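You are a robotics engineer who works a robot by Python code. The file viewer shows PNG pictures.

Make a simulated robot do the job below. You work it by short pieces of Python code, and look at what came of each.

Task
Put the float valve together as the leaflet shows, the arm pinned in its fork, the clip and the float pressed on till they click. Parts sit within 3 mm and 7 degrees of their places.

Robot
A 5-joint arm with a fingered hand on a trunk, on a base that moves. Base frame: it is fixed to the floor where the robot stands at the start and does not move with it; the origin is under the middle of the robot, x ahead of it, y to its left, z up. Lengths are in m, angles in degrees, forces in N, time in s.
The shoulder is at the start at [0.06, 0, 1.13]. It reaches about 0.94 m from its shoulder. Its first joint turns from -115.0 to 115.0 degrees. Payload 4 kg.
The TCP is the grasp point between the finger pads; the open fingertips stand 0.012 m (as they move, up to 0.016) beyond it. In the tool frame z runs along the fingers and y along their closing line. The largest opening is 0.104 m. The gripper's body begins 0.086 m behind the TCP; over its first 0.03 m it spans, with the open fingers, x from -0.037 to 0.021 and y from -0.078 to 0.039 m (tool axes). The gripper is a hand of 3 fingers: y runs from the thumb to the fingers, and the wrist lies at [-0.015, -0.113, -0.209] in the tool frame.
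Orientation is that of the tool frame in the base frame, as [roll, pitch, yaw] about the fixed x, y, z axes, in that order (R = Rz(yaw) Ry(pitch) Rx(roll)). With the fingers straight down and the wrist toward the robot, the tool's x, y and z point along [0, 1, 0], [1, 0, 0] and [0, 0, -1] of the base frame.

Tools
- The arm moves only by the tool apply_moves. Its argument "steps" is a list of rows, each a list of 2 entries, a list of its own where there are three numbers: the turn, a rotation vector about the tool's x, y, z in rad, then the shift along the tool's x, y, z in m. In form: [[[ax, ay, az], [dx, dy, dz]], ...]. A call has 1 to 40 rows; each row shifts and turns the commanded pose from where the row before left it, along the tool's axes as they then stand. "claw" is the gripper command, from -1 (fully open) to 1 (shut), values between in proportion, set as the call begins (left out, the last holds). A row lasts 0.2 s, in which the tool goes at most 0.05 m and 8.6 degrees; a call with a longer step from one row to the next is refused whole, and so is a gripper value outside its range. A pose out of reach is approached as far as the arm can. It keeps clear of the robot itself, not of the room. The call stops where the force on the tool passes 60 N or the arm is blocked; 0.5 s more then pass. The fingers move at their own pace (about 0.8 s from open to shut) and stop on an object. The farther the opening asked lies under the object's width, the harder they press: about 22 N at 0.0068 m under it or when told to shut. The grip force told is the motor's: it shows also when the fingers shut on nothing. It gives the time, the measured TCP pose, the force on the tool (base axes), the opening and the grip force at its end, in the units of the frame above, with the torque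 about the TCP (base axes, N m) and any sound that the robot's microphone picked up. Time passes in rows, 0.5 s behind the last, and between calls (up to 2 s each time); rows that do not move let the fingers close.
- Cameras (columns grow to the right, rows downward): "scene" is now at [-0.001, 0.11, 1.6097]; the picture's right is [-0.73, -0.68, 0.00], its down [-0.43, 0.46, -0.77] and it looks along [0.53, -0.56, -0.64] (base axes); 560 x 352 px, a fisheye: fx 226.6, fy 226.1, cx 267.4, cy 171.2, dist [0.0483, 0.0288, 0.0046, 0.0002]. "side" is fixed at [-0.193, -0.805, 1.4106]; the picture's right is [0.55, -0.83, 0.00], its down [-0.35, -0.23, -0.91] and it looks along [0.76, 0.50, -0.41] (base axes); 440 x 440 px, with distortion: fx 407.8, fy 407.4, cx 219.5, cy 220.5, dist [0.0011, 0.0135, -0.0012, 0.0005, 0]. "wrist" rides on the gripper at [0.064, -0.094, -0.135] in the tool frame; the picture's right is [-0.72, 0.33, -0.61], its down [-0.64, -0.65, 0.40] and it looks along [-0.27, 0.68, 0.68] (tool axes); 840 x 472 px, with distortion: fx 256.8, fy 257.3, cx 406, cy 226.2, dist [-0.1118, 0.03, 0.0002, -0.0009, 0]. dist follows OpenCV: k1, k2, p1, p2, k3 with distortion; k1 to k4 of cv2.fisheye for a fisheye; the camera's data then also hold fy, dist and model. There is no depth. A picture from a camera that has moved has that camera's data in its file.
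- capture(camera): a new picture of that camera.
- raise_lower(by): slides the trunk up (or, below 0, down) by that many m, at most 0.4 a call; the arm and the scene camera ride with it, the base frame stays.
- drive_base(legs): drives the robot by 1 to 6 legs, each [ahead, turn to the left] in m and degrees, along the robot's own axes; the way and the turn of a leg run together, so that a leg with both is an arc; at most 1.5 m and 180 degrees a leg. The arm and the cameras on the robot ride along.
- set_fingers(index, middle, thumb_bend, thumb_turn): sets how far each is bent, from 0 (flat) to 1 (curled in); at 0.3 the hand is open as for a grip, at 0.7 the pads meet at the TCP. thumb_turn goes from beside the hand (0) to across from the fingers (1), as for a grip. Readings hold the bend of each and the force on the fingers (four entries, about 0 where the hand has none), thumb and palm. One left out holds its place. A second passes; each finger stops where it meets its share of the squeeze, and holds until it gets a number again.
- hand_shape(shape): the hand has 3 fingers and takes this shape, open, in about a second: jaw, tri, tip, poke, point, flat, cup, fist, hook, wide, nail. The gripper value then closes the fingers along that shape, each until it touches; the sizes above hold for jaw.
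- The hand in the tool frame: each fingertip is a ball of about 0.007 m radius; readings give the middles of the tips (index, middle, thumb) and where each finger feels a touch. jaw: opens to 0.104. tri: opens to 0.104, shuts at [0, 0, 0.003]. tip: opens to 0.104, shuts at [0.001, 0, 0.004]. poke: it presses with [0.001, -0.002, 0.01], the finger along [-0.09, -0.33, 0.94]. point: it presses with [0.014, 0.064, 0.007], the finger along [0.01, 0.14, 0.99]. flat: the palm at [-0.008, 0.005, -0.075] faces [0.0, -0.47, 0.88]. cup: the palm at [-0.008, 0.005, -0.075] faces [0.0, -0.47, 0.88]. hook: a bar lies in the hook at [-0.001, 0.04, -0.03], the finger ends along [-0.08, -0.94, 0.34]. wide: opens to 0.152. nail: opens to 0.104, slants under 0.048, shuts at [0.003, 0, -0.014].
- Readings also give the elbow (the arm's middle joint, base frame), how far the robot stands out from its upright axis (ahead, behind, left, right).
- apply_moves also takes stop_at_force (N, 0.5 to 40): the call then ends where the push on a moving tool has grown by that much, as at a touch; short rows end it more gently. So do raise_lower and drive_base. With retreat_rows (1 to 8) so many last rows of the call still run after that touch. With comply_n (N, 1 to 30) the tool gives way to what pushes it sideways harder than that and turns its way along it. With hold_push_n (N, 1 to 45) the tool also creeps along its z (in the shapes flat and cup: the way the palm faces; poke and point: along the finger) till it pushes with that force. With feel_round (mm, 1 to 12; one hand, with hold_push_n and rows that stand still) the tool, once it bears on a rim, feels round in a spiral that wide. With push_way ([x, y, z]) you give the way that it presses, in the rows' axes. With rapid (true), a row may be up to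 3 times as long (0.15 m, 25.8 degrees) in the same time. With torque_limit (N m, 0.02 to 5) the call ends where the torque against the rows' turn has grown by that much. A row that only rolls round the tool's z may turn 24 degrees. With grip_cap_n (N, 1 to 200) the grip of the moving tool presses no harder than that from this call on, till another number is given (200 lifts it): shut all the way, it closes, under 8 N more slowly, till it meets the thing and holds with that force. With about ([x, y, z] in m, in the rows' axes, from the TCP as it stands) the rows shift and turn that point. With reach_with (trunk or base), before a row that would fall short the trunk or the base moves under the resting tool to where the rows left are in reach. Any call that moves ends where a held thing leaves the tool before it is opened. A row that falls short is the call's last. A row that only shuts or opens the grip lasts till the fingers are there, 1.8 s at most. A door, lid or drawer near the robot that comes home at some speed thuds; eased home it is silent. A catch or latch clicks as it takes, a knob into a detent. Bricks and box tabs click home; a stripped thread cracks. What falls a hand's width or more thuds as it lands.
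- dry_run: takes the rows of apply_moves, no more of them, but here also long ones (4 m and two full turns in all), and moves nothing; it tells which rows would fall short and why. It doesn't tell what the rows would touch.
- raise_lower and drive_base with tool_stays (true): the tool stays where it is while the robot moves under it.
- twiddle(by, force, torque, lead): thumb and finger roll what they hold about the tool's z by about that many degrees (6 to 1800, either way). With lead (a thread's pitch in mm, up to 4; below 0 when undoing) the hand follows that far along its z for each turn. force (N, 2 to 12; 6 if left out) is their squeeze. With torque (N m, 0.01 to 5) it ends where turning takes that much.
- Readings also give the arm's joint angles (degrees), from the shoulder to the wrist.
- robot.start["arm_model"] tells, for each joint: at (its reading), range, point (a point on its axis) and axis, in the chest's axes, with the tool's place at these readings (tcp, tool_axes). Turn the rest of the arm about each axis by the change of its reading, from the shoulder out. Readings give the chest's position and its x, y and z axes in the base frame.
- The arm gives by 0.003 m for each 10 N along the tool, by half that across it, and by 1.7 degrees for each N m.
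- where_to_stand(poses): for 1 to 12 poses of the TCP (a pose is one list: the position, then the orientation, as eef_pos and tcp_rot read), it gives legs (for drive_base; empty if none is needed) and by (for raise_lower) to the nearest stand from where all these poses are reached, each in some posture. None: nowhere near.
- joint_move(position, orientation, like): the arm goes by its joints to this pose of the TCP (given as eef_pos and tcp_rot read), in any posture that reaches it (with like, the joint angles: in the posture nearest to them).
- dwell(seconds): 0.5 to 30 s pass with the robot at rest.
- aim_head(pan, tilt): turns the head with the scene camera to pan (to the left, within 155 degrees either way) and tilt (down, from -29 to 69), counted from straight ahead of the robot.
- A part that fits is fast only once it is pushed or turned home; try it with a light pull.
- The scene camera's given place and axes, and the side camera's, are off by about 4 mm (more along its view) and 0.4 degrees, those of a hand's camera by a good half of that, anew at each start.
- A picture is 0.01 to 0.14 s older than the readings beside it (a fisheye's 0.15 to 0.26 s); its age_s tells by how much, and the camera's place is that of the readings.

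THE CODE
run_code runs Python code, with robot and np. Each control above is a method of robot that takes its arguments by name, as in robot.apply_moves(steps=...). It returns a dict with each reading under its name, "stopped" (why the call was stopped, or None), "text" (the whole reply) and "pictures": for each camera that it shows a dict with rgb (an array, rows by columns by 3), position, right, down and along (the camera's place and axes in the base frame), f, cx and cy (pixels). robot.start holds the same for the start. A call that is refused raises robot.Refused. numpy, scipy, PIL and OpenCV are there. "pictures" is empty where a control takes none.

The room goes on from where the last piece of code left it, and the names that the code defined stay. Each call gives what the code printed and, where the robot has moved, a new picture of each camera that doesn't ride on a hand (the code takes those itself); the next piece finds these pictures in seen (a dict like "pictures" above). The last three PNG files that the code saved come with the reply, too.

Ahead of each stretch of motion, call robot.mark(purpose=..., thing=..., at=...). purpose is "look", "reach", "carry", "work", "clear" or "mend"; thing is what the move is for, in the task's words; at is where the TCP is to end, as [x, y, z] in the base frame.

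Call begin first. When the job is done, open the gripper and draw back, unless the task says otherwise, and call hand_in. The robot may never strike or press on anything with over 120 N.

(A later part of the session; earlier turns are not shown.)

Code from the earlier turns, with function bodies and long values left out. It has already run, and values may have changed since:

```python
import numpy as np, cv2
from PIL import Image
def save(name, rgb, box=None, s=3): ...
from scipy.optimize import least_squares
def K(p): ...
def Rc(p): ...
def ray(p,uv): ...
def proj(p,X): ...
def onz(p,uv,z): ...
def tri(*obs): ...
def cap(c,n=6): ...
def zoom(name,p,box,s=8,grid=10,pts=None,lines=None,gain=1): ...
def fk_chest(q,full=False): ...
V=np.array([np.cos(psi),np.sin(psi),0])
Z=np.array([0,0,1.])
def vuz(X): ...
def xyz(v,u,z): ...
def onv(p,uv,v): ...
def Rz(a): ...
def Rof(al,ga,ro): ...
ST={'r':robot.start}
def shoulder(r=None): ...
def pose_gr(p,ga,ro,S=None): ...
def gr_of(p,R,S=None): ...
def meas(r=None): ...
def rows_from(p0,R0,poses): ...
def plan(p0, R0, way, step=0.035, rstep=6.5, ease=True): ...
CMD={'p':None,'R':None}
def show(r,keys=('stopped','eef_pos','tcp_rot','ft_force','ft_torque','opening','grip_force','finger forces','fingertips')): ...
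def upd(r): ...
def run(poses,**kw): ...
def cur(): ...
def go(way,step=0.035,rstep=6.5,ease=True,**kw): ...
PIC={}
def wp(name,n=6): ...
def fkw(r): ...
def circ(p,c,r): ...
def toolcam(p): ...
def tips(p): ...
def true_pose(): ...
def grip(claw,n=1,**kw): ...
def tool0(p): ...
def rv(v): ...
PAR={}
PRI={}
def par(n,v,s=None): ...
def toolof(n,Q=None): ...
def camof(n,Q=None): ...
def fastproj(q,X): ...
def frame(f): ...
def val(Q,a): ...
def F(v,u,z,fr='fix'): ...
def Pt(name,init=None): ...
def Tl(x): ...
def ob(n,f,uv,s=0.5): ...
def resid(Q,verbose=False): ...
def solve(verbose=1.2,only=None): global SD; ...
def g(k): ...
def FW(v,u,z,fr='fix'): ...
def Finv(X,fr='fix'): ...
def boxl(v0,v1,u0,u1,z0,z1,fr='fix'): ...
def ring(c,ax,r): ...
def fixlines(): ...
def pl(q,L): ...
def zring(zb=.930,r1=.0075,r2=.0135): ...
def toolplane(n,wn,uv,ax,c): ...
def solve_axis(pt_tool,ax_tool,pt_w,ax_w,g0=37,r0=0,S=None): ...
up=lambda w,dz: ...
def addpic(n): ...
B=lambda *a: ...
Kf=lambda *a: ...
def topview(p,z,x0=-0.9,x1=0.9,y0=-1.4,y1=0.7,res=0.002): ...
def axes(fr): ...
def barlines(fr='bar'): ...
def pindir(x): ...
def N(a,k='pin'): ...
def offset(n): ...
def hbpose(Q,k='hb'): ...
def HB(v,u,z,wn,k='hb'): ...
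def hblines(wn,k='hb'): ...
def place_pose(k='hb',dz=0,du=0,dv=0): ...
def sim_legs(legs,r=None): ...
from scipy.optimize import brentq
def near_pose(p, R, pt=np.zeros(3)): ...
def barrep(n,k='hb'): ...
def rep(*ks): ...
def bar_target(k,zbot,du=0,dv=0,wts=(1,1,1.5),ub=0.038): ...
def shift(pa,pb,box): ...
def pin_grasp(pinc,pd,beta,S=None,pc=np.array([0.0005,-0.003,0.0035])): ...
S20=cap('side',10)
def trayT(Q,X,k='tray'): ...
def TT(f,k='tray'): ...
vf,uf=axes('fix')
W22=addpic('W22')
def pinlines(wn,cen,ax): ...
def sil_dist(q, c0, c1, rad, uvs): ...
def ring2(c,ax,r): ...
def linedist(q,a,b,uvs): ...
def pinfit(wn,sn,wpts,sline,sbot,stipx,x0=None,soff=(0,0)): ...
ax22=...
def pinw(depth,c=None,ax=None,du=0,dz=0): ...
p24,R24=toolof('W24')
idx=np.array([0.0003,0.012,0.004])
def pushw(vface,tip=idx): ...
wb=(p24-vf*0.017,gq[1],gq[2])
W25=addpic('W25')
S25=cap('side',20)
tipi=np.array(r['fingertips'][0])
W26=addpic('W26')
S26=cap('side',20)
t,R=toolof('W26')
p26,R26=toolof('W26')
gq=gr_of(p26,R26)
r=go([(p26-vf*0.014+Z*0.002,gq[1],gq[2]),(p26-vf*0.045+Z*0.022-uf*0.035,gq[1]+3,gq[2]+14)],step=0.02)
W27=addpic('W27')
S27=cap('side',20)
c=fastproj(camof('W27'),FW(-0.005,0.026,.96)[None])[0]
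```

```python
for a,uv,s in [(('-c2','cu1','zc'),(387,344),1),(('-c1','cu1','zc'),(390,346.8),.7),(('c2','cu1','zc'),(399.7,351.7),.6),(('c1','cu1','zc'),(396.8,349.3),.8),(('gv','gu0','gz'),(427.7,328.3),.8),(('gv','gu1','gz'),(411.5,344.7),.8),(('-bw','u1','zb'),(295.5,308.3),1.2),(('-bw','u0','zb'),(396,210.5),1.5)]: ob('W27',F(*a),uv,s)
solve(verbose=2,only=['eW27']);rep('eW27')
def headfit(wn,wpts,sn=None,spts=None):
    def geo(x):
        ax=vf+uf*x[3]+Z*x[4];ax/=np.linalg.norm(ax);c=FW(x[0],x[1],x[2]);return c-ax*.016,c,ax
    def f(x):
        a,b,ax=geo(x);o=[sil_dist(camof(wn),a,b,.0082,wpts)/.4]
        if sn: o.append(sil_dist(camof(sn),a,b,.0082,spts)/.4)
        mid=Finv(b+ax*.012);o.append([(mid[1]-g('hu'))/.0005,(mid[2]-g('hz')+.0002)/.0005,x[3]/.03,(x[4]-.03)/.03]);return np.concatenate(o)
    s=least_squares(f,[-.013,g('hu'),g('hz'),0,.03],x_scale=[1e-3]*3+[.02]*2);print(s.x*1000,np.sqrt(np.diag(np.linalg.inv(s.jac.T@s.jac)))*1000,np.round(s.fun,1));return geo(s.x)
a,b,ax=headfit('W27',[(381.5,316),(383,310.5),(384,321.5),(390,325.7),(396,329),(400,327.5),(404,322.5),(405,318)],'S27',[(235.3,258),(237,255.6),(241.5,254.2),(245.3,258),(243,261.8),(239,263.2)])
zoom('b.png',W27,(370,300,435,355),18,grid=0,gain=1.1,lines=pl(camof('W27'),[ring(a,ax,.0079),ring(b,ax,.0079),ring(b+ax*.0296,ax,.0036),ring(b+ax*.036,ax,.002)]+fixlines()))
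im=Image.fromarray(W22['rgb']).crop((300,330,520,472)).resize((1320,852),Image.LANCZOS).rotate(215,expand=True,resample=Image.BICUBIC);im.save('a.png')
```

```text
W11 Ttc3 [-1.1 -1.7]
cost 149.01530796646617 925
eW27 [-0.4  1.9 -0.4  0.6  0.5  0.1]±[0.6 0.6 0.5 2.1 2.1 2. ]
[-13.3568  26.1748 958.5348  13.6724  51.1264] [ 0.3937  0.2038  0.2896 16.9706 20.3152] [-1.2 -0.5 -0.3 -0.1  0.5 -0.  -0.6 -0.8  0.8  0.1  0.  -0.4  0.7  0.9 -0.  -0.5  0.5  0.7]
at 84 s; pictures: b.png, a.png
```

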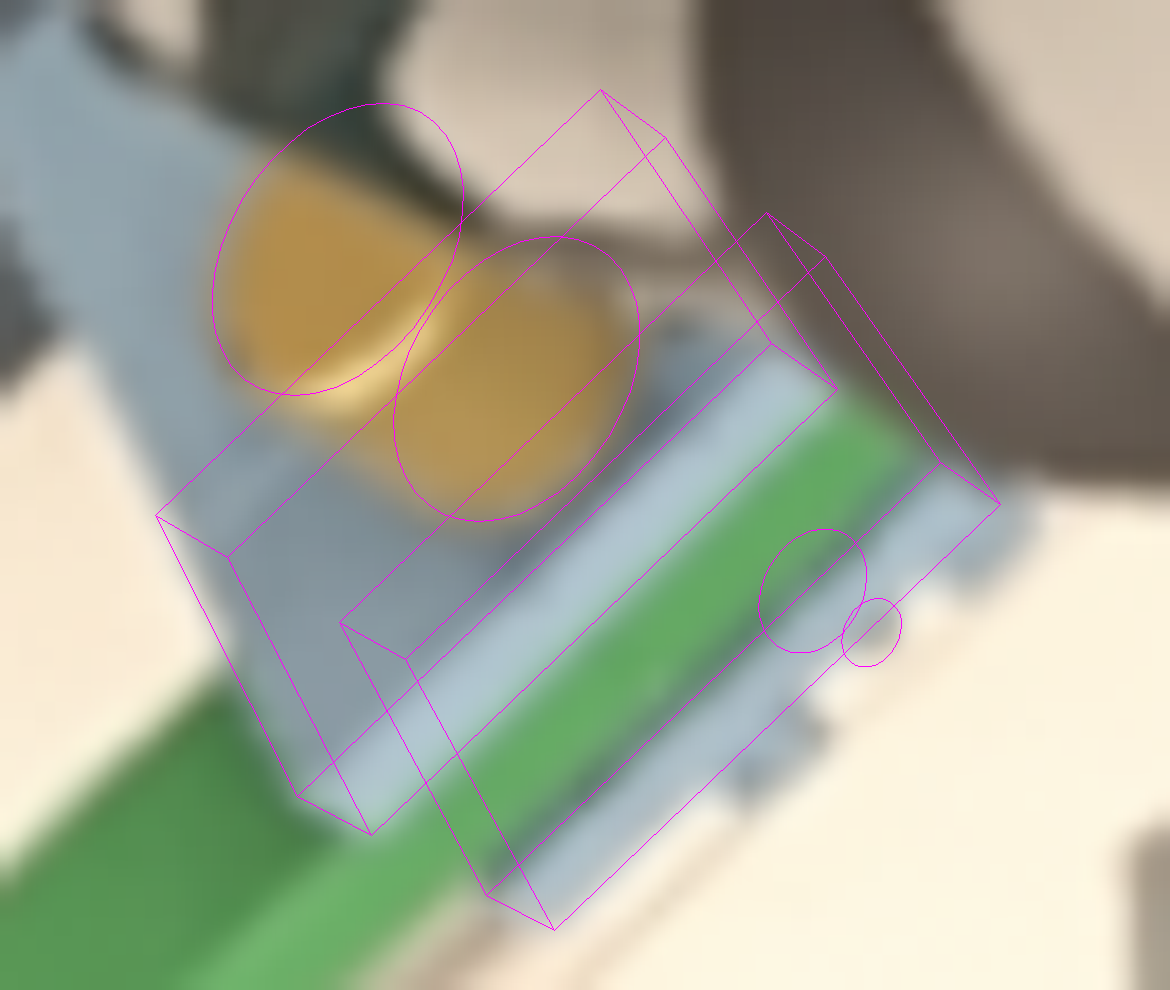

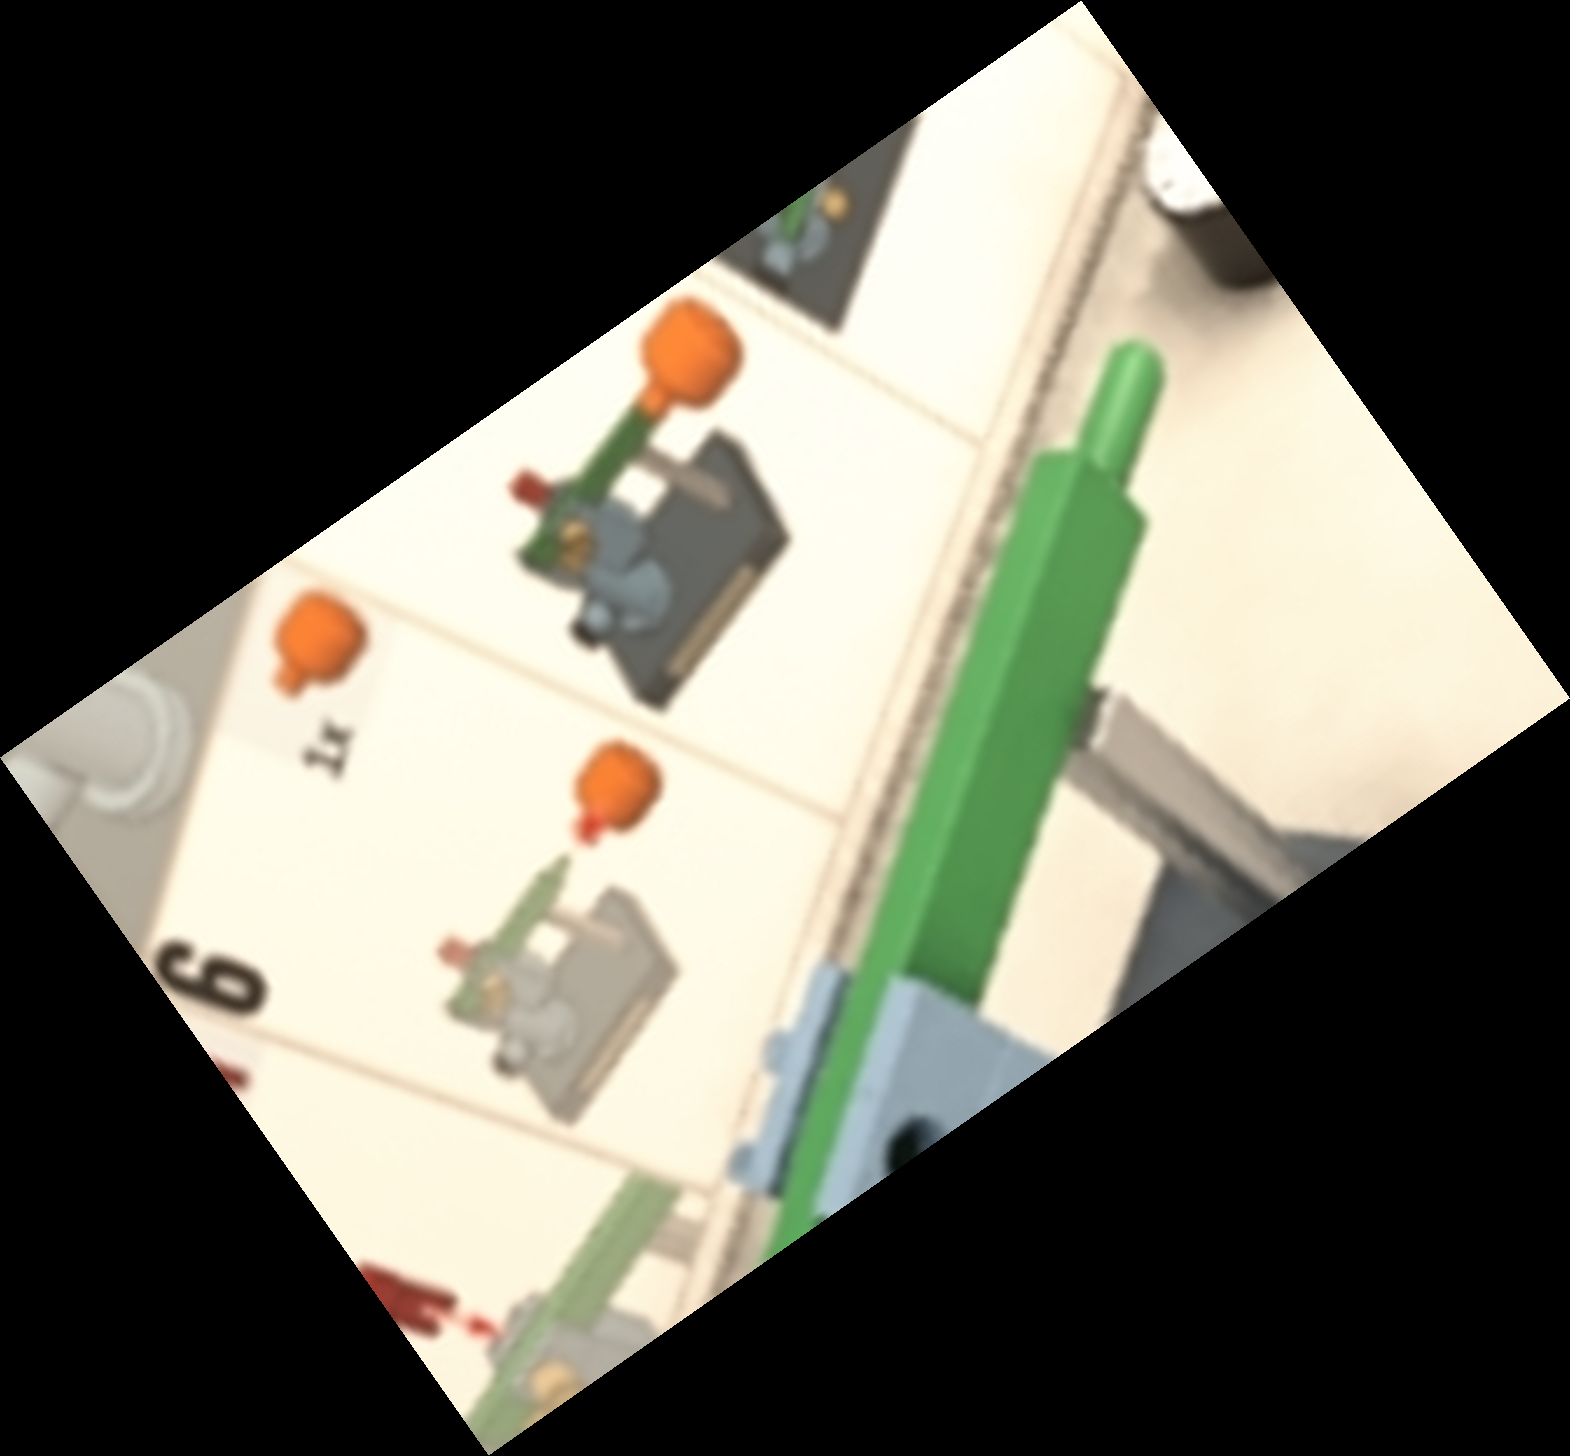

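```python
CMD['p'],CMD['R']=toolof('W27');gq=gr_of(*cur());CMD['R']=pose_gr(CMD['p'],gq[1],gq[2])
vk=Rz(np.degrees(PAR['tray'][2]))@axes('clip')[0];uk=Rz(np.degrees(PAR['tray'][2]))@axes('clip')[1]
kc=TT(Kf(0,0,0.8947))(PAR,0);kcen=np.array([0.0007,-0.0015,0.0035])
wk=solve_axis(kcen,[0,1,0],kc,vk,43,35);Rk=pose_gr(*wk);print(kc,wk,'theta',np.degrees(np.arcsin(Rk[:,2]@uk)))
wkh=solve_axis(kcen,[0,1,0],kc+Z*0.03+uk*0.008,vk,43,35)
robot.mark(purpose='reach',thing='clip',at=np.round(wk[0],3).tolist())
way=[(np.array([0.515,-0.235,1.0]),31,-40),(wkh[0]+Z*0.035+uk*0.02,40,22),wkh]
poses,rows=plan(*cur(),way,0.03,7.8);print(len(rows),robot.dry_run(steps=rows)['text'])
r=run(poses,claw=0.35)
W28=addpic('W28');PRI['eW28']=PRI['eW11']
save('a.png',W28['rgb'],None,1.6)
def cliplines(): return [[trayT(PAR,x) for x in l] for l in boxl(-g('kt'),g('kt'),-g('kw'),g('kw'),g('kz0'),g('kz'),'clip')]
zoom('b.png',W28,(335,235,435,335),11,grid=5,gain=1.2,lines=pl(camof('W28'),cliplines()))
zoom('c.png',W22,(560,70,630,115),16,grid=5,gain=1.2,lines=pl(camof('W22'),cliplines()))
```

```text
[ 0.5881 -0.1141  0.8947] (array([ 0.5874, -0.1165,  0.8976]), np.float64(43.092956565032196), np.float64(36.35315517799527)) theta -23.888906926572957
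23 every row is in reach
fingertips at the last pose, as now bent (base frame): [[0.591, -0.131, 0.924], [0.558, -0.137, 0.967], [0.574, -0.112, 0.925]]
err mm [-1.0538 -0.5825  0.6531] deg [-0.0152  0.1655  0.0401]
stopped: None | eef_pos: [0.5802, -0.1221, 0.9283] | tcp_rot: [-179.9, -22.9, 38.9] | ft_force: [0.4, -0.3, -0.2] | ft_torque: [0.04, 0.02, 0.02] | opening: 0.0345 | grip_force: 0.1 | finger forces: [0.0, 0.0, 0.1, 0.0, 0.0, 0.0] | fingertips: [[0.0, 0.024, 0.0035], [-0.0092, -0.0036, -0.0475], [0.0006, -0.025, 0.0024]]
tool [ 0.5807 -0.1219  0.928 ] cmd [ 0.5813 -0.1215  0.9276] diff [-0.5422 -0.3791  0.3794]
at 89 s; pictures: scene, side, a.png, b.png, c.png
```

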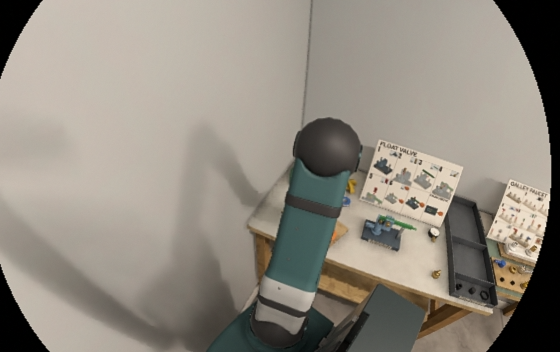

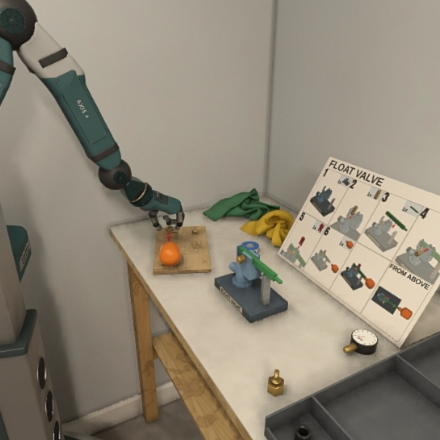

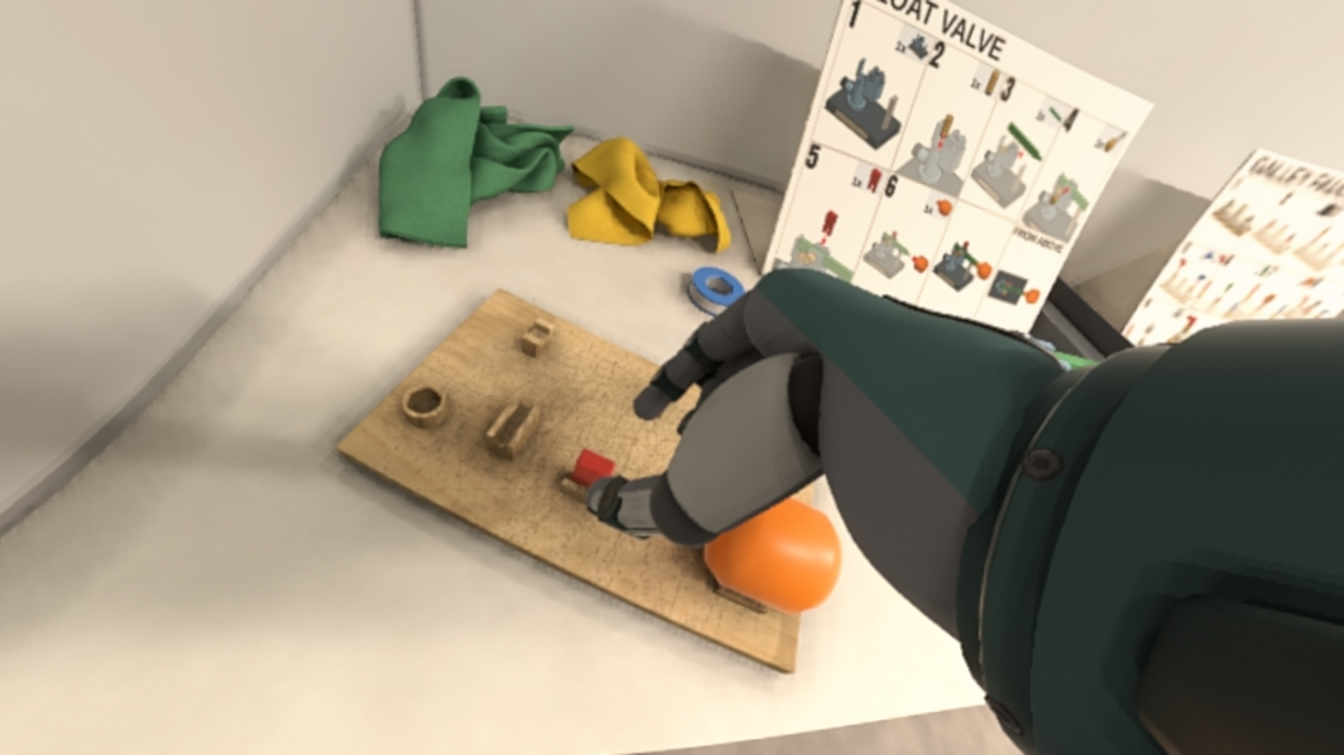

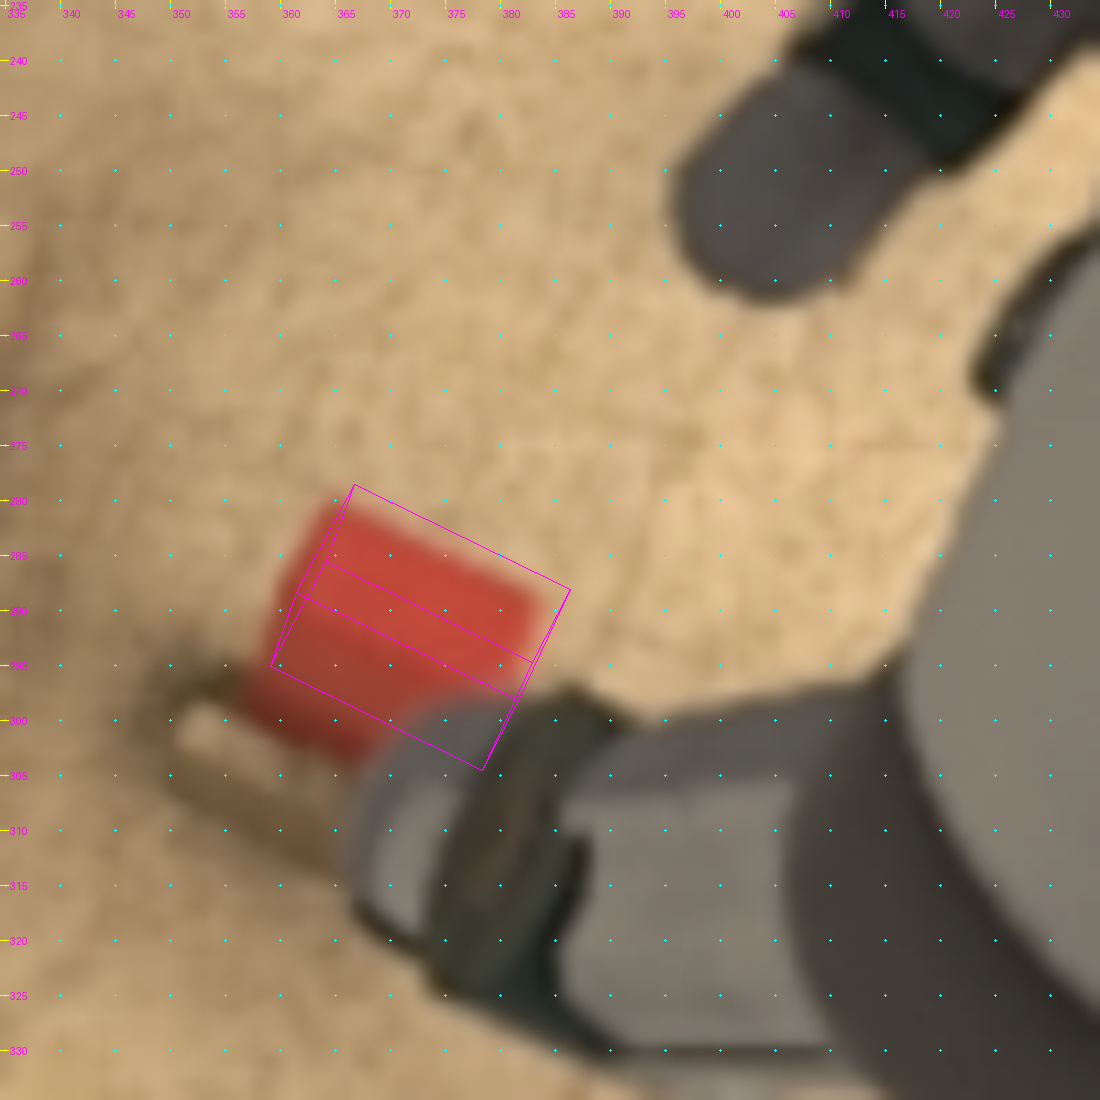

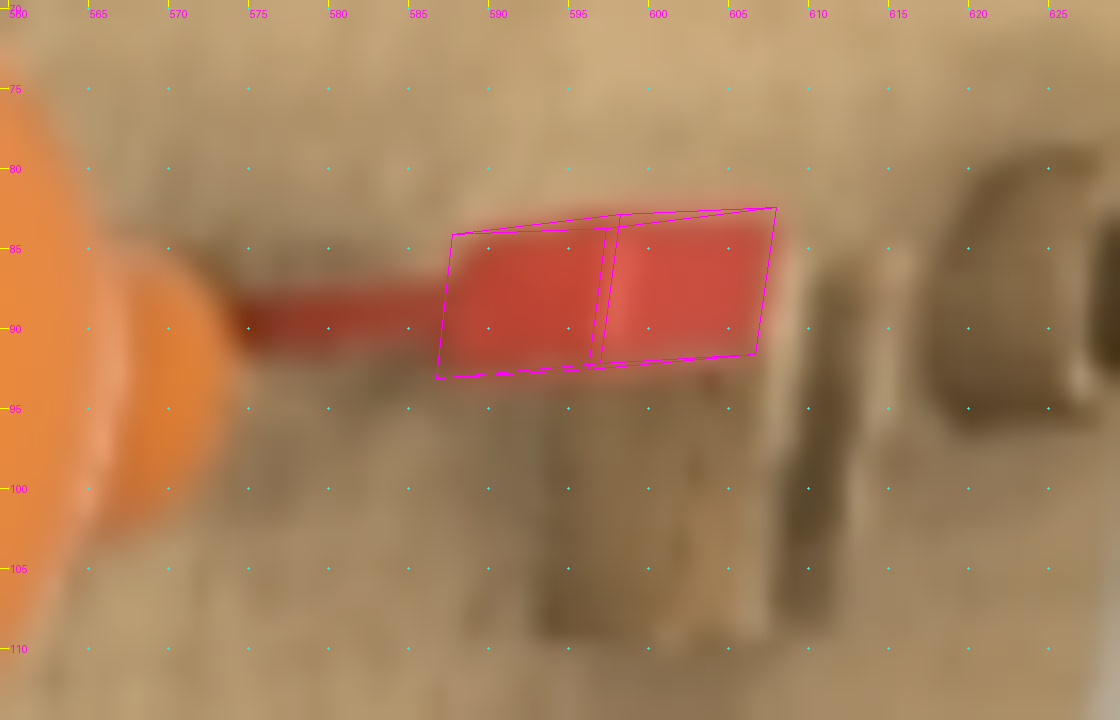

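```python
PRI['eW28']=(np.zeros(6),np.array([.002,.002,.0007]+[np.radians(.12)]*3))
for a,uv in [(('kt','-kw','kz'),(365,279.3)),(('kt','kw','kz'),(384,288.7)),(('-kt','-kw','kz'),(359.7,289)),(('-kt','-kw','kz0'),(357.5,295.3))]: ob('W28',TT(Kf(*a)),uv,.5)
solve(verbose=2,only=['eW28']);rep('eW28');off=offset('W28');print(off*1000)
wk=solve_axis(kcen,[0,1,0],kc-off,vk,43,35)
r=go([wk],step=0.014)
r=grip(1,grip_cap_n=16);print(r['text'])
W29=addpic('W29');PRI['eW29']=PRI['eW11']
zoom('b.png',W29,(345,235,445,335),11,grid=5,gain=1.3,lines=pl(camof('W29'),cliplines()))
```

```text
W11 Ttc3 [-1.1 -1.7]
cost 150.5179706071237 939
eW28 [-0.2 -1.4  0.2  0.   0.   0. ]±[0.3 0.3 0.7 2.1 2.1 2.1]
[-0.7497 -1.8038  0.615 ]
err mm [-0.1861 -1.1748 -1.193 ] deg [ 0.257   0.1171 -0.0761]
stopped: None | eef_pos: [0.588, -0.1159, 0.8958] | tcp_rot: [-179.7, -24.2, 38.7] | ft_force: [-0.5, -0.1, -0.1] | ft_torque: [-0.01, -0.01, 0.0] | opening: 0.0345 | grip_force: 0.1 | finger forces: [0.0, 0.0, 0.1, 0.0, 0.1, 0.1] | fingertips: [[0.0, 0.024, 0.0035], [-0.0092, -0.0036, -0.0475], [0.0006, -0.025, 0.0024]]
stopped: None | eef_pos: [0.5877, -0.1161, 0.8957] | tcp_rot: [-179.7, -24.2, 38.7] | ft_force: [-0.9, -1.2, 0.0] | ft_torque: [-0.04, -0.02, 0.02] | opening: 0.0063 | grip_force: 16.1 | finger forces: [15.1, 0.0, 0.0, 0.1, 14.7, 0.1] | fingertips: [[0.001, 0.0083, 0.0032], [-0.0087, -0.004, -0.0524], [-0.0004, -0.0112, 0.0017]]
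time: 92.4
eef_pos: [0.5877, -0.1161, 0.8957]
tcp_rot: [-179.7, -24.2, 38.7]
ft_force: [-0.9, -1.2, 0.0]
mean force: [0.0, -0.05, 0.06]
ft_torque: [-0.04, -0.02, 0.02]
opening: 0.0063
grip_force: 16.1
shape: tip
bend: [0.69, 0.96, 0.67, 1.0]
finger forces: [15.1, 0.0, 0.0, 0.1, 14.7, 0.1]
fingertips: [[0.001, 0.0083, 0.0032], [-0.0087, -0.004, -0.0524], [-0.0004, -0.0112, 0.0017]]
touch: [[0.0009, 0.0031, 0.0044], -, [0.0, -0.0066, 0.0014]]
joint angles: [69.5, 28.2, 0.0, 135.6, 0.0, -26.8, 36.8]
elbow: [0.3147, -0.0363, 1.4103]
joints allow a turn about the tool's z of: [0.0, 0.0]
trunk travel left (down, up): [-0.643, 0.347]
robot x, y, heading: [0.0968, -0.0041, 47.2]
stands out: [0.29, 0.286, 0.326, 0.47]
chest position: [0.0976, -0.0071, 1.1301]
chest axes: [[0.685, 0.7286, 0.0], [-0.7286, 0.685, 0.0001], [0.0001, 0.0, 1.0]]
head pan, tilt: [-46.9, 39.5]
tool [ 0.588  -0.1161  0.8965] cmd [ 0.5882 -0.1147  0.897 ] diff [-0.1923 -1.4106 -0.4725]
at 92 s; pictures: scene, side, b.png
```

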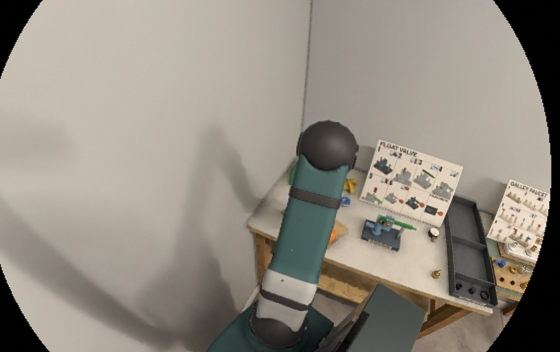

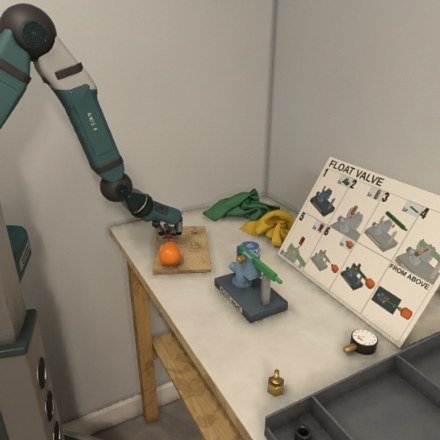

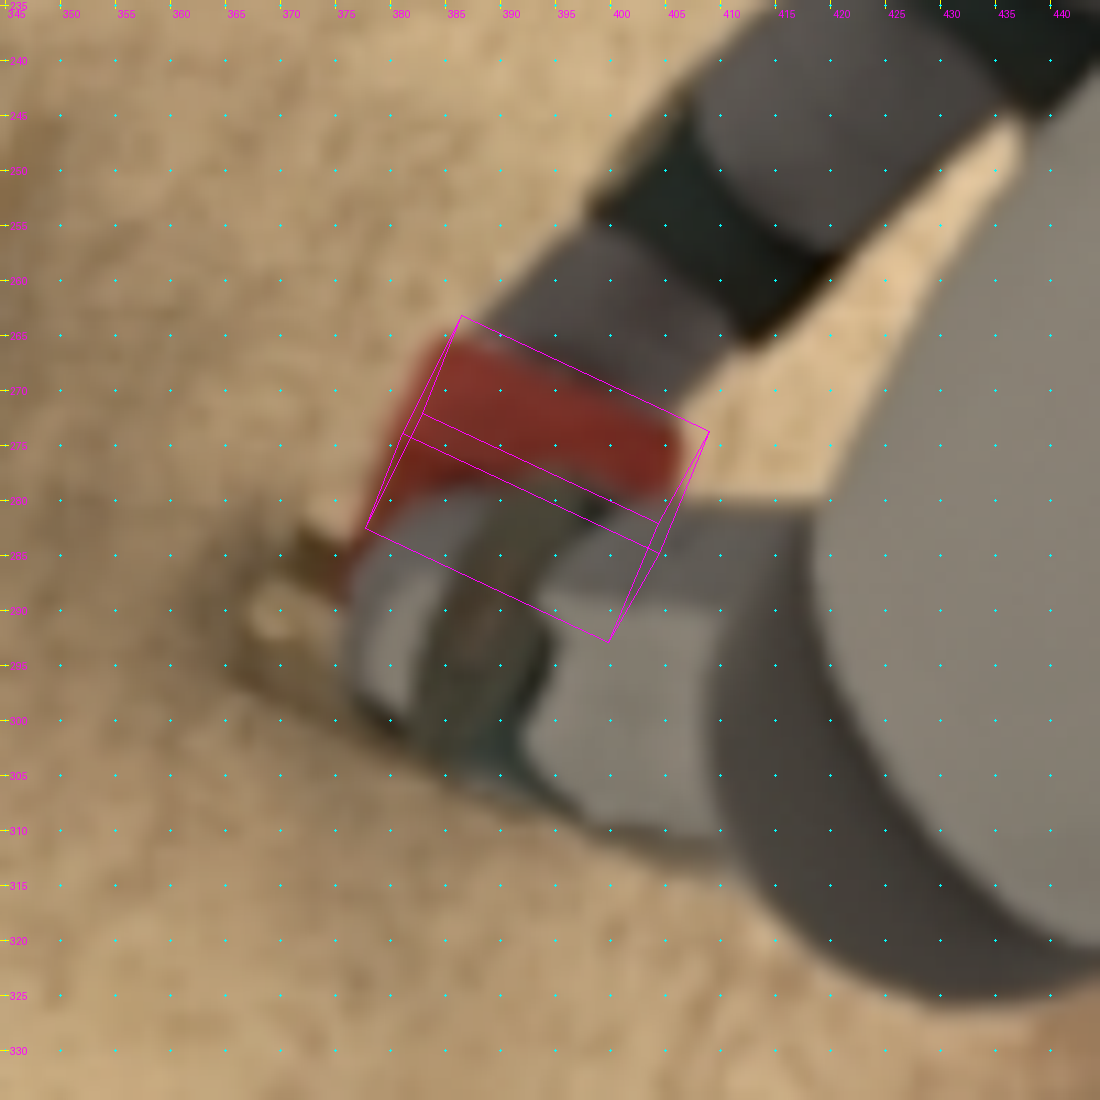

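```python
PRI['eW29']=(PAR['eW28'].copy(),np.array([.0007]*3+[np.radians(.12)]*3))
for a,uv in [(('kt','-kw','kz'),(384.7,264.3)),(('kt','kw','kz'),(407.3,274))]: ob('W29',TT(Kf(*a)),uv,.7)
solve(verbose=3,only=['eW29'])
t29,R29=toolof('W29');Mk=np.c_[uk,vk,Z];HK0=(R29.T@(kc-t29),R29.T@Mk);print(HK0[0]*1000)
def clip_pose(c,Rb,ztop,v=0.0144,u=0.0262):
    o,M=frame(PAR['fix']);Mr=np.c_[M[:,1],M[:,0],M[:,2]];R=Mr@Rb.T
    return FW(v,u,ztop-(g('kz')-0.8947))-R@c,R
pK,RK=clip_pose(*HK0,1.03)
def rigid_back(legs,pw):
    S,path=sim_legs(legs);r=ST['r'];h0=np.arctan2(r['chest axes'][0][1],r['chest axes'][0][0]);b0=np.r_[r['chest position'][:2],0]
    return b0+Rz(np.degrees(h0-path[-1,2]))@(pw-np.r_[path[-1,:2],0])
s=brentq(lambda s:gr_of(pK,RK,sim_legs([[-s,33]])[0])[3],0.3,0.7);legs=[[-s,33]];S,path=sim_legs(legs)
pc_=rigid_back(legs,pK);print(legs,'base',vuz(np.r_[path[-1,:2],0]),'carry',pc_,vuz(pc_),np.round(gr_of(pK,RK,S),2))
gq=gr_of(pK,RK,S)
robot.mark(purpose='carry',thing='clip',at=np.round(clip_pose(*HK0,0.99)[0],3).tolist())
r=go([up(wk,0.012),up(wk,0.045),(pc_,gq[1],gq[2])],step=0.028)
W30=addpic('W30');PRI['eW30']=PRI['eW11'];S30=cap('side',30);PIC['S30']=S30;W30['rgb']=cap('wrist',20)['rgb']
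zoom('a.png',W30,(360,250,420,315),18,grid=2,gain=1.3)
t,R=toolof('W30');c=fastproj(camof('S30'),t[None])[0]
zoom('b.png',S30,(c[0]-20,c[1]-18,c[0]+20,c[1]+24),25,grid=2,gain=1.3)
```

```text
cost 150.891914742079 949
[ 1.2438 -2.4998  2.8339]
[[-0.586056463075538, 33]] base [0.1032 0.5381 0.    ] carry [ 0.7276 -0.3004  1.026 ] [ 0.7833 -0.0777  1.026 ] [ 0.41 43.03 36.81  0.    0.53  0.08]
err mm [ 2.4114 -1.2081 -1.3122] deg [ 0.1545  0.2352 -0.1137]
stopped: None | eef_pos: [0.73, -0.3016, 1.0247] | tcp_rot: [-179.5, -24.0, 28.5] | ft_force: [0.7, 0.8, -0.7] | ft_torque: [0.01, -0.02, 0.0] | opening: 0.0063 | grip_force: 15.9 | finger forces: [14.7, 0.0, 0.1, 0.0, 14.8, 0.0] | fingertips: [[0.001, 0.0083, 0.0032], [-0.0097, -0.0033, -0.0598], [-0.0004, -0.0112, 0.0017]]
tool [ 0.7295 -0.3017  1.0241] cmd [ 0.7276 -0.3004  1.026 ] diff [ 1.8653 -1.3218 -1.8882]
at 95 s; pictures: scene, side, a.png, b.png
```

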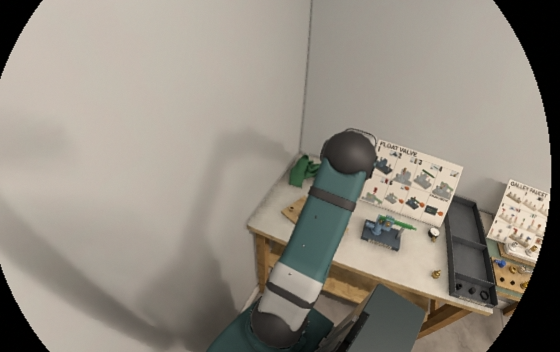

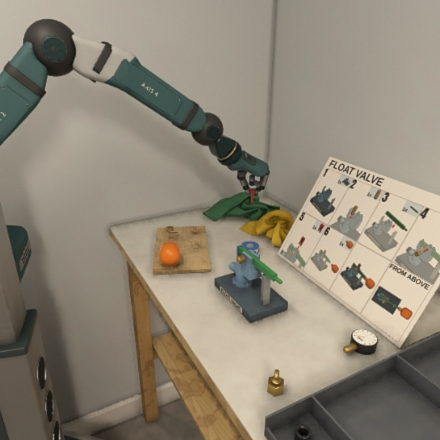

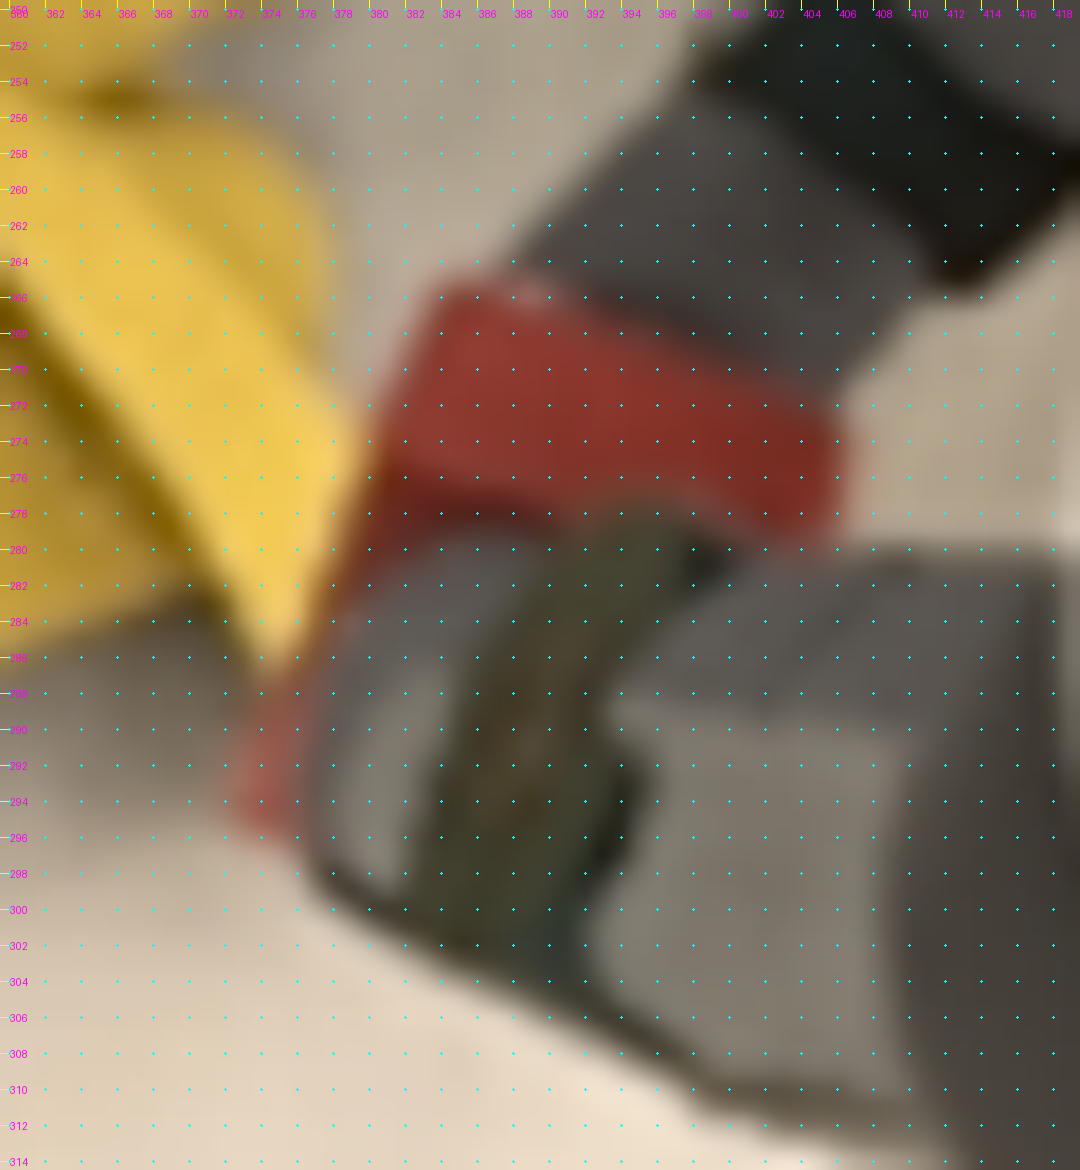

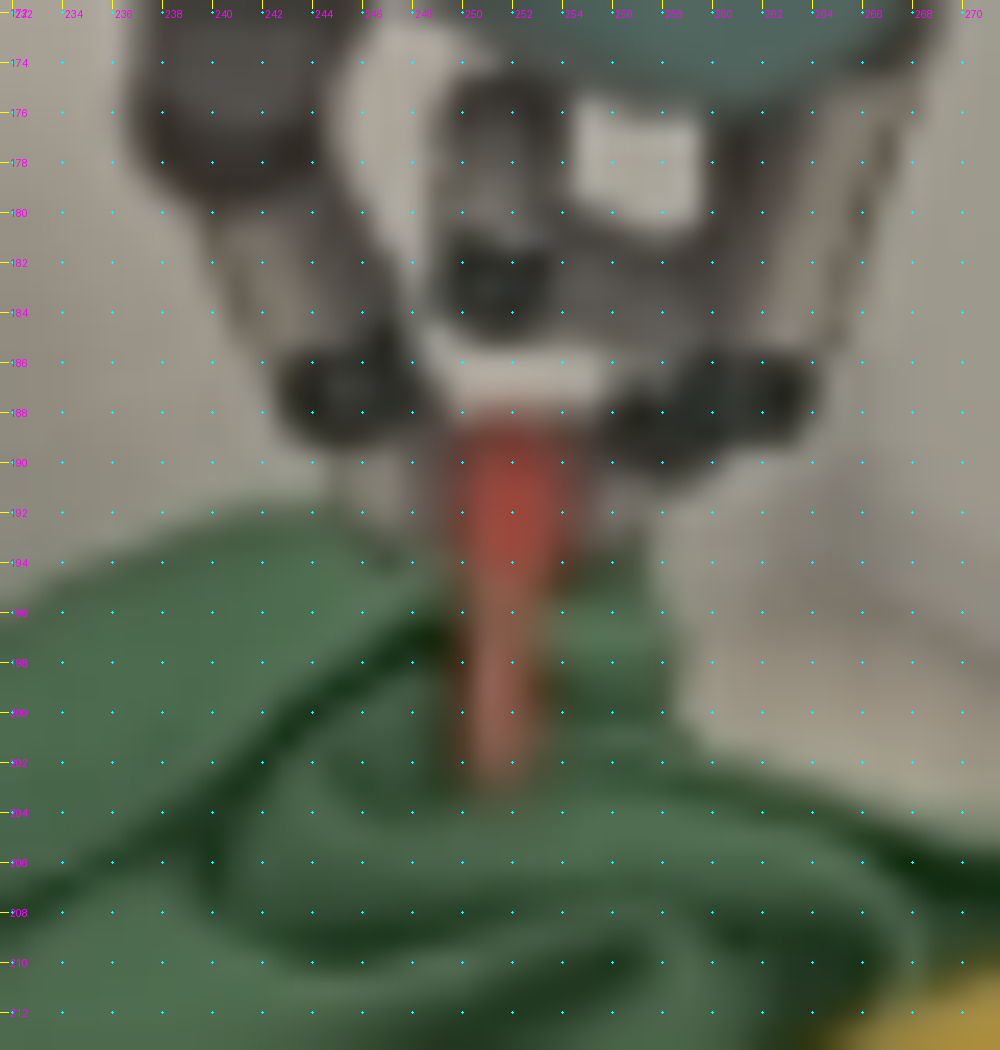

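```python
print('leaflet TL',vuz(tri((camof('W4'),(525,72)),(camof('S0'),(329.5,156.5)))[0]),'BL',vuz(tri((camof('W4'),(375,227)),(camof('S0'),(278,254)))[0]))
par('hk',np.zeros(6),[.001,.0012,.001,.06,.04,.08]);par('kzb',[.864],[.0015]);par('kbt',[.0021],[.0002])
def hkpose(Q,k='hk'): return HK0[0]+Q[k][:3],HK0[1]@rv(Q[k][3:])
def HK(v,u,z,wn,k='hk'):
    def f(Q,n):
        t,R=toolof(wn,Q);c,Rb=hkpose(Q,k)
        return t+R@(c+Rb@np.array([val(Q,u),val(Q,v),val(Q,z)-.8947]))
    f.label=f'{k}({v},{u},{z})';return f
for a,uv,s in [(('kt','-kw','kz'),(384,264.3),.5),(('kt','kw','kz'),(407.5,272.7),.5),(('-kt','-kw','kz'),(380,274.5),.7),(('-kbt','-kw','kzb'),(371.7,295.9),.5)]: ob('W30',HK(*a,'W30'),uv,s)
for a,uv,s in [((0,0,'kz'),(252.2,189),.5),((0,'kw','kzb'),(251.4,203.5),.4),((0,'kw','kz0'),(252,195),.5)]: ob('S30',HK(*a,'W30'),uv,s)
PRI['eW30']=(np.zeros(6),np.array([.0015,.0015,.001]+[np.radians(.12)]*3))
solve(verbose=1.8,only=['hk','kzb','eW30']);rep('hk','kzb','eW30')
def hklines(wn,k='hk'):
    f=lambda v,u,z:HK(v,u,z,wn,k)(PAR,0);L=[]
    for t,z0,z1 in(('kt','kz0','kz'),('kbt','kzb','kz0')):
        L+=[[f(v,u,z) for v,u in[('-'+t,'-kw'),(t,'-kw'),(t,'kw'),('-'+t,'kw'),('-'+t,'-kw')]] for z in(z0,z1)]+[[f(v,u,z0),f(v,u,z1)] for v in('-'+t,t) for u in('-kw','kw')]
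    return L
zoom('a.png',W30,(360,250,420,315),16,grid=0,gain=1.3,lines=pl(camof('W30'),hklines('W30')))
zoom('b.png',S30,(c[0]-20,c[1]-18,c[0]+20,c[1]+24),25,grid=0,gain=1.3,lines=pl(camof('S30'),hklines('W30')))
pK,RK=clip_pose(*hkpose(PAR),1.0)
for turn in (33,31,29,27):
    s=brentq(lambda s:gr_of(pK,RK,sim_legs([[-s,turn]])[0])[3],0.3,0.8);legs=[[-s,turn]];S,path=sim_legs(legs)
    print(legs,'base',vuz(np.r_[path[-1,:2],0]),'tool end',vuz(path[-1,3:]),'target',vuz(pK),'max v',max(path[:,3:]@V),np.round(gr_of(pK,RK,S),2))
```

```text
leaflet TL [0.9724 0.0042 1.1158] BL [0.8255 0.0006 0.8545]
W11 Ttc3 [-1.1 -1.7]
W20 Tclip(-kt,kw,kz0) [-1.5  1.4]
W18 Ttc3 [-0.2 -2. ]
cost 153.51714656809037 970
hk [ -0.2   0.7   0.2 -11.2  -0.2  74.5]±[ 0.3  0.5  0.7 18.8 12.5 27.4]; kzb [863.4]±[1.]; eW30 [-0.5 -0.1 -0.5  0.   0.  -0. ]±[1.3 1.  0.8 2.1 2.1 2.1]
[[-0.5266861816871713, 33]] base [0.1018 0.4795 0.    ] tool end [0.6653 0.0682 1.0247] target [0.6636 0.1284 0.9963] max v 0.7781187002343735 [-4.15 43.61 36.42 -0.    0.5   0.05]
[[-0.5294698535319116, 31]] base [0.0927 0.4832 0.    ] tool end [0.6703 0.0919 1.0247] target [0.6636 0.1284 0.9963] max v 0.7781621518579487 [-4.15 43.61 36.42 -0.    0.51  0.05]
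[[-0.5324354654942357, 29]] base [0.0836 0.487  0.    ] tool end [0.6744 0.116  1.0247] target [0.6636 0.1284 0.9963] max v 0.7782009914173701 [-4.15 43.61 36.42  0.    0.52  0.05]
[[-0.5355891421964302, 27]] base [0.0743 0.4906 0.    ] tool end [0.6777 0.1405 1.0247] target [0.6636 0.1284 0.9963] max v 0.7782351191868819 [-4.15 43.61 36.42 -0.    0.52  0.05]
at 95 s; pictures: a.png, b.png
```

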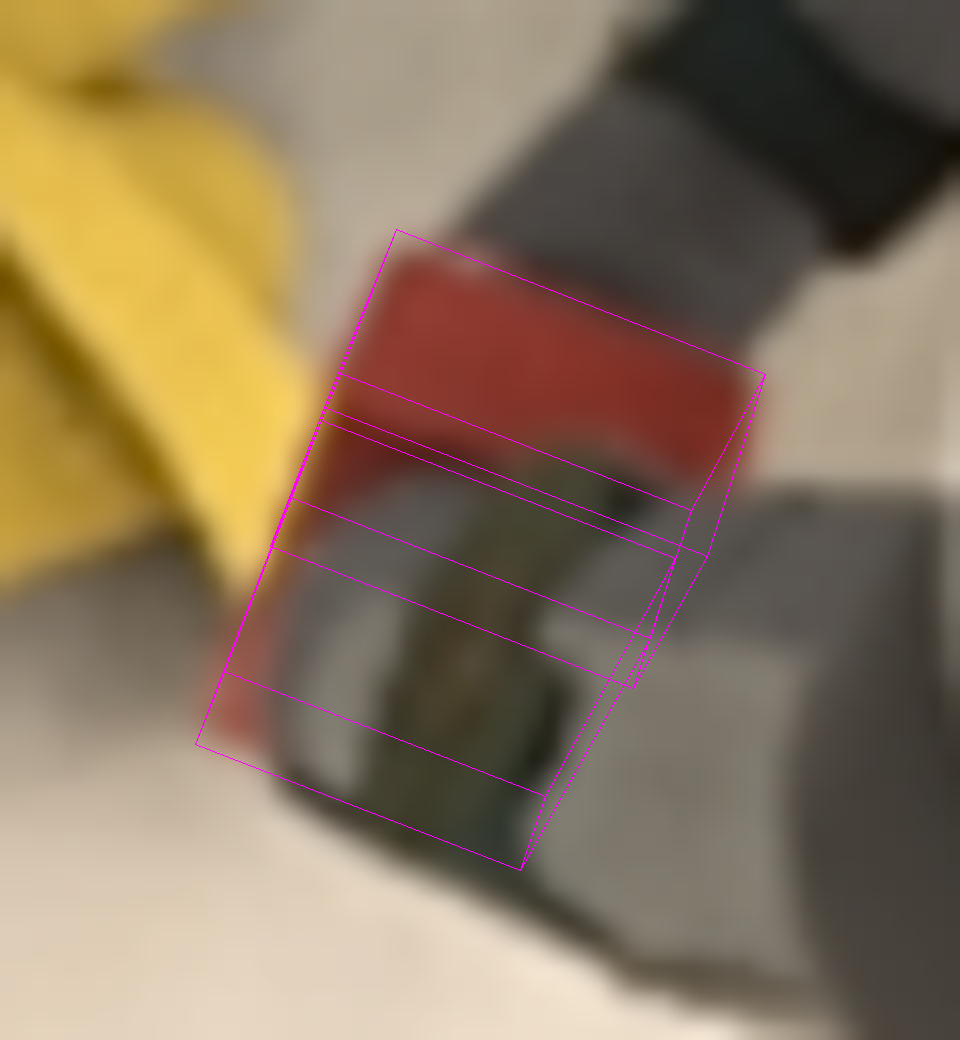

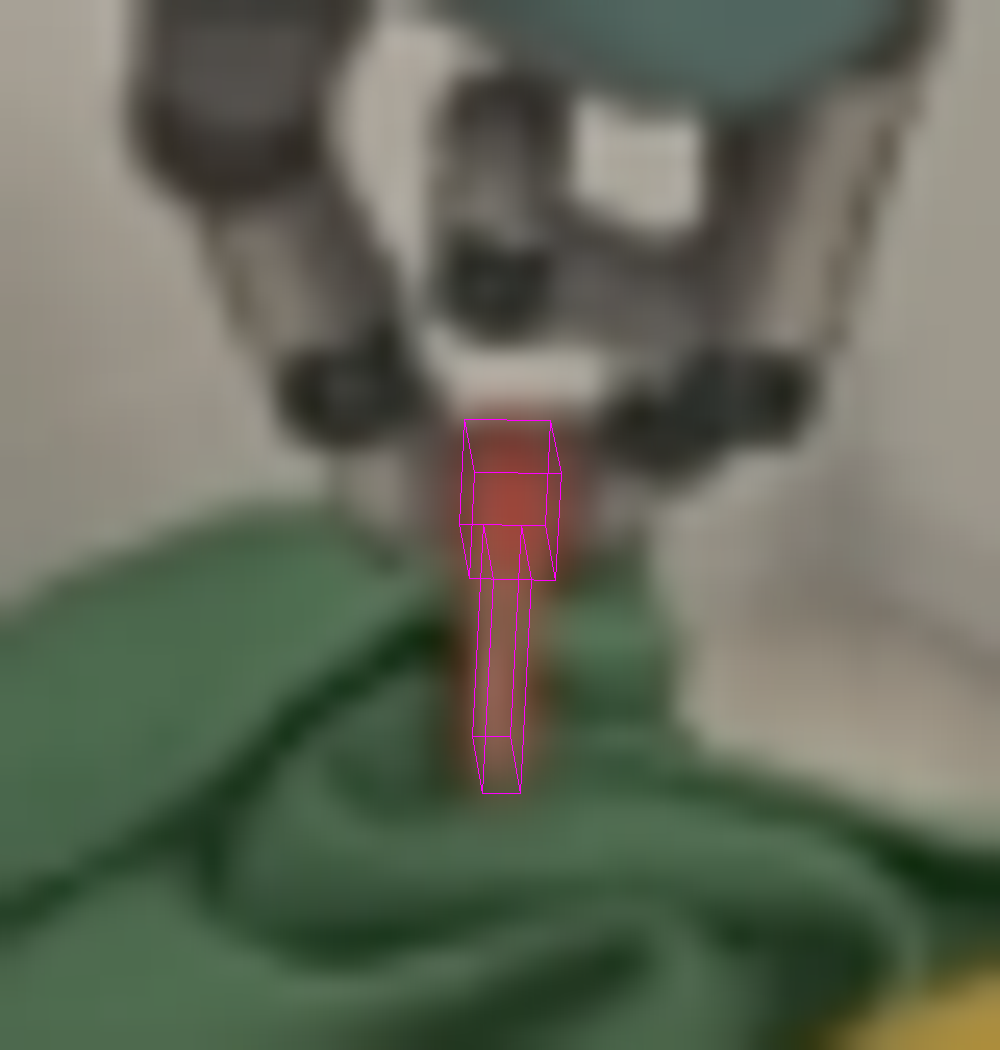

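```python
r=upd(robot.drive_base(legs=[[-0.543,29]]));CMD['p']=None
show(r);print(r['robot x, y, heading'],r['chest position'],r['joint angles'],np.round(gr_of(pK,RK),2))
W31=addpic('W31');PRI['eW31']=PRI['eW30'];S31=cap('side',30);PIC['S31']=S31;W31['rgb']=cap('wrist',20)['rgb']
save('a.png',W31['rgb'],None,1.6)
def guidelines(): return boxl(g('c2'),g('gv'),g('gu0'),g('gl0'),.95,g('gz'))[1:2]+boxl(g('c2'),g('gv'),g('gl1'),g('gu1'),.95,g('gz'))[1:2]
zoom('b.png',W31,(315,250,425,360),11,grid=5,gain=1.2,lines=pl(camof('W31'),hklines('W31')+guidelines()))
zoom('c.png',S31,(230,205,290,275),16,grid=5,gain=1.3,lines=pl(camof('S31'),hklines('W31')))
```

```text
stopped: None | eef_pos: [0.5321, -0.4343, 1.0245] | tcp_rot: [-179.4, -24.2, 57.2] | ft_force: [1.0, -0.5, -0.4] | ft_torque: [0.02, 0.01, 0.01] | opening: 0.0063 | grip_force: 15.8 | finger forces: [14.4, 0.0, 0.0, 0.1, 14.3, 0.0] | fingertips: [[0.001, 0.0083, 0.0032], [-0.0097, -0.0033, -0.0598], [0.0014, -0.0107, 0.0015]]
[-0.163, -0.477, 75.4] [-0.1651, -0.4809, 1.1307] [79.4, 34.9, 0.0, 90.8, 0.0, 11.5, 37.1] [-2.77 43.6  37.42 -0.95  0.53  0.05]
tool [ 0.5321 -0.4341  1.0244] cmd None diff None
at 98 s; pictures: scene, side, a.png, b.png, c.png
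```

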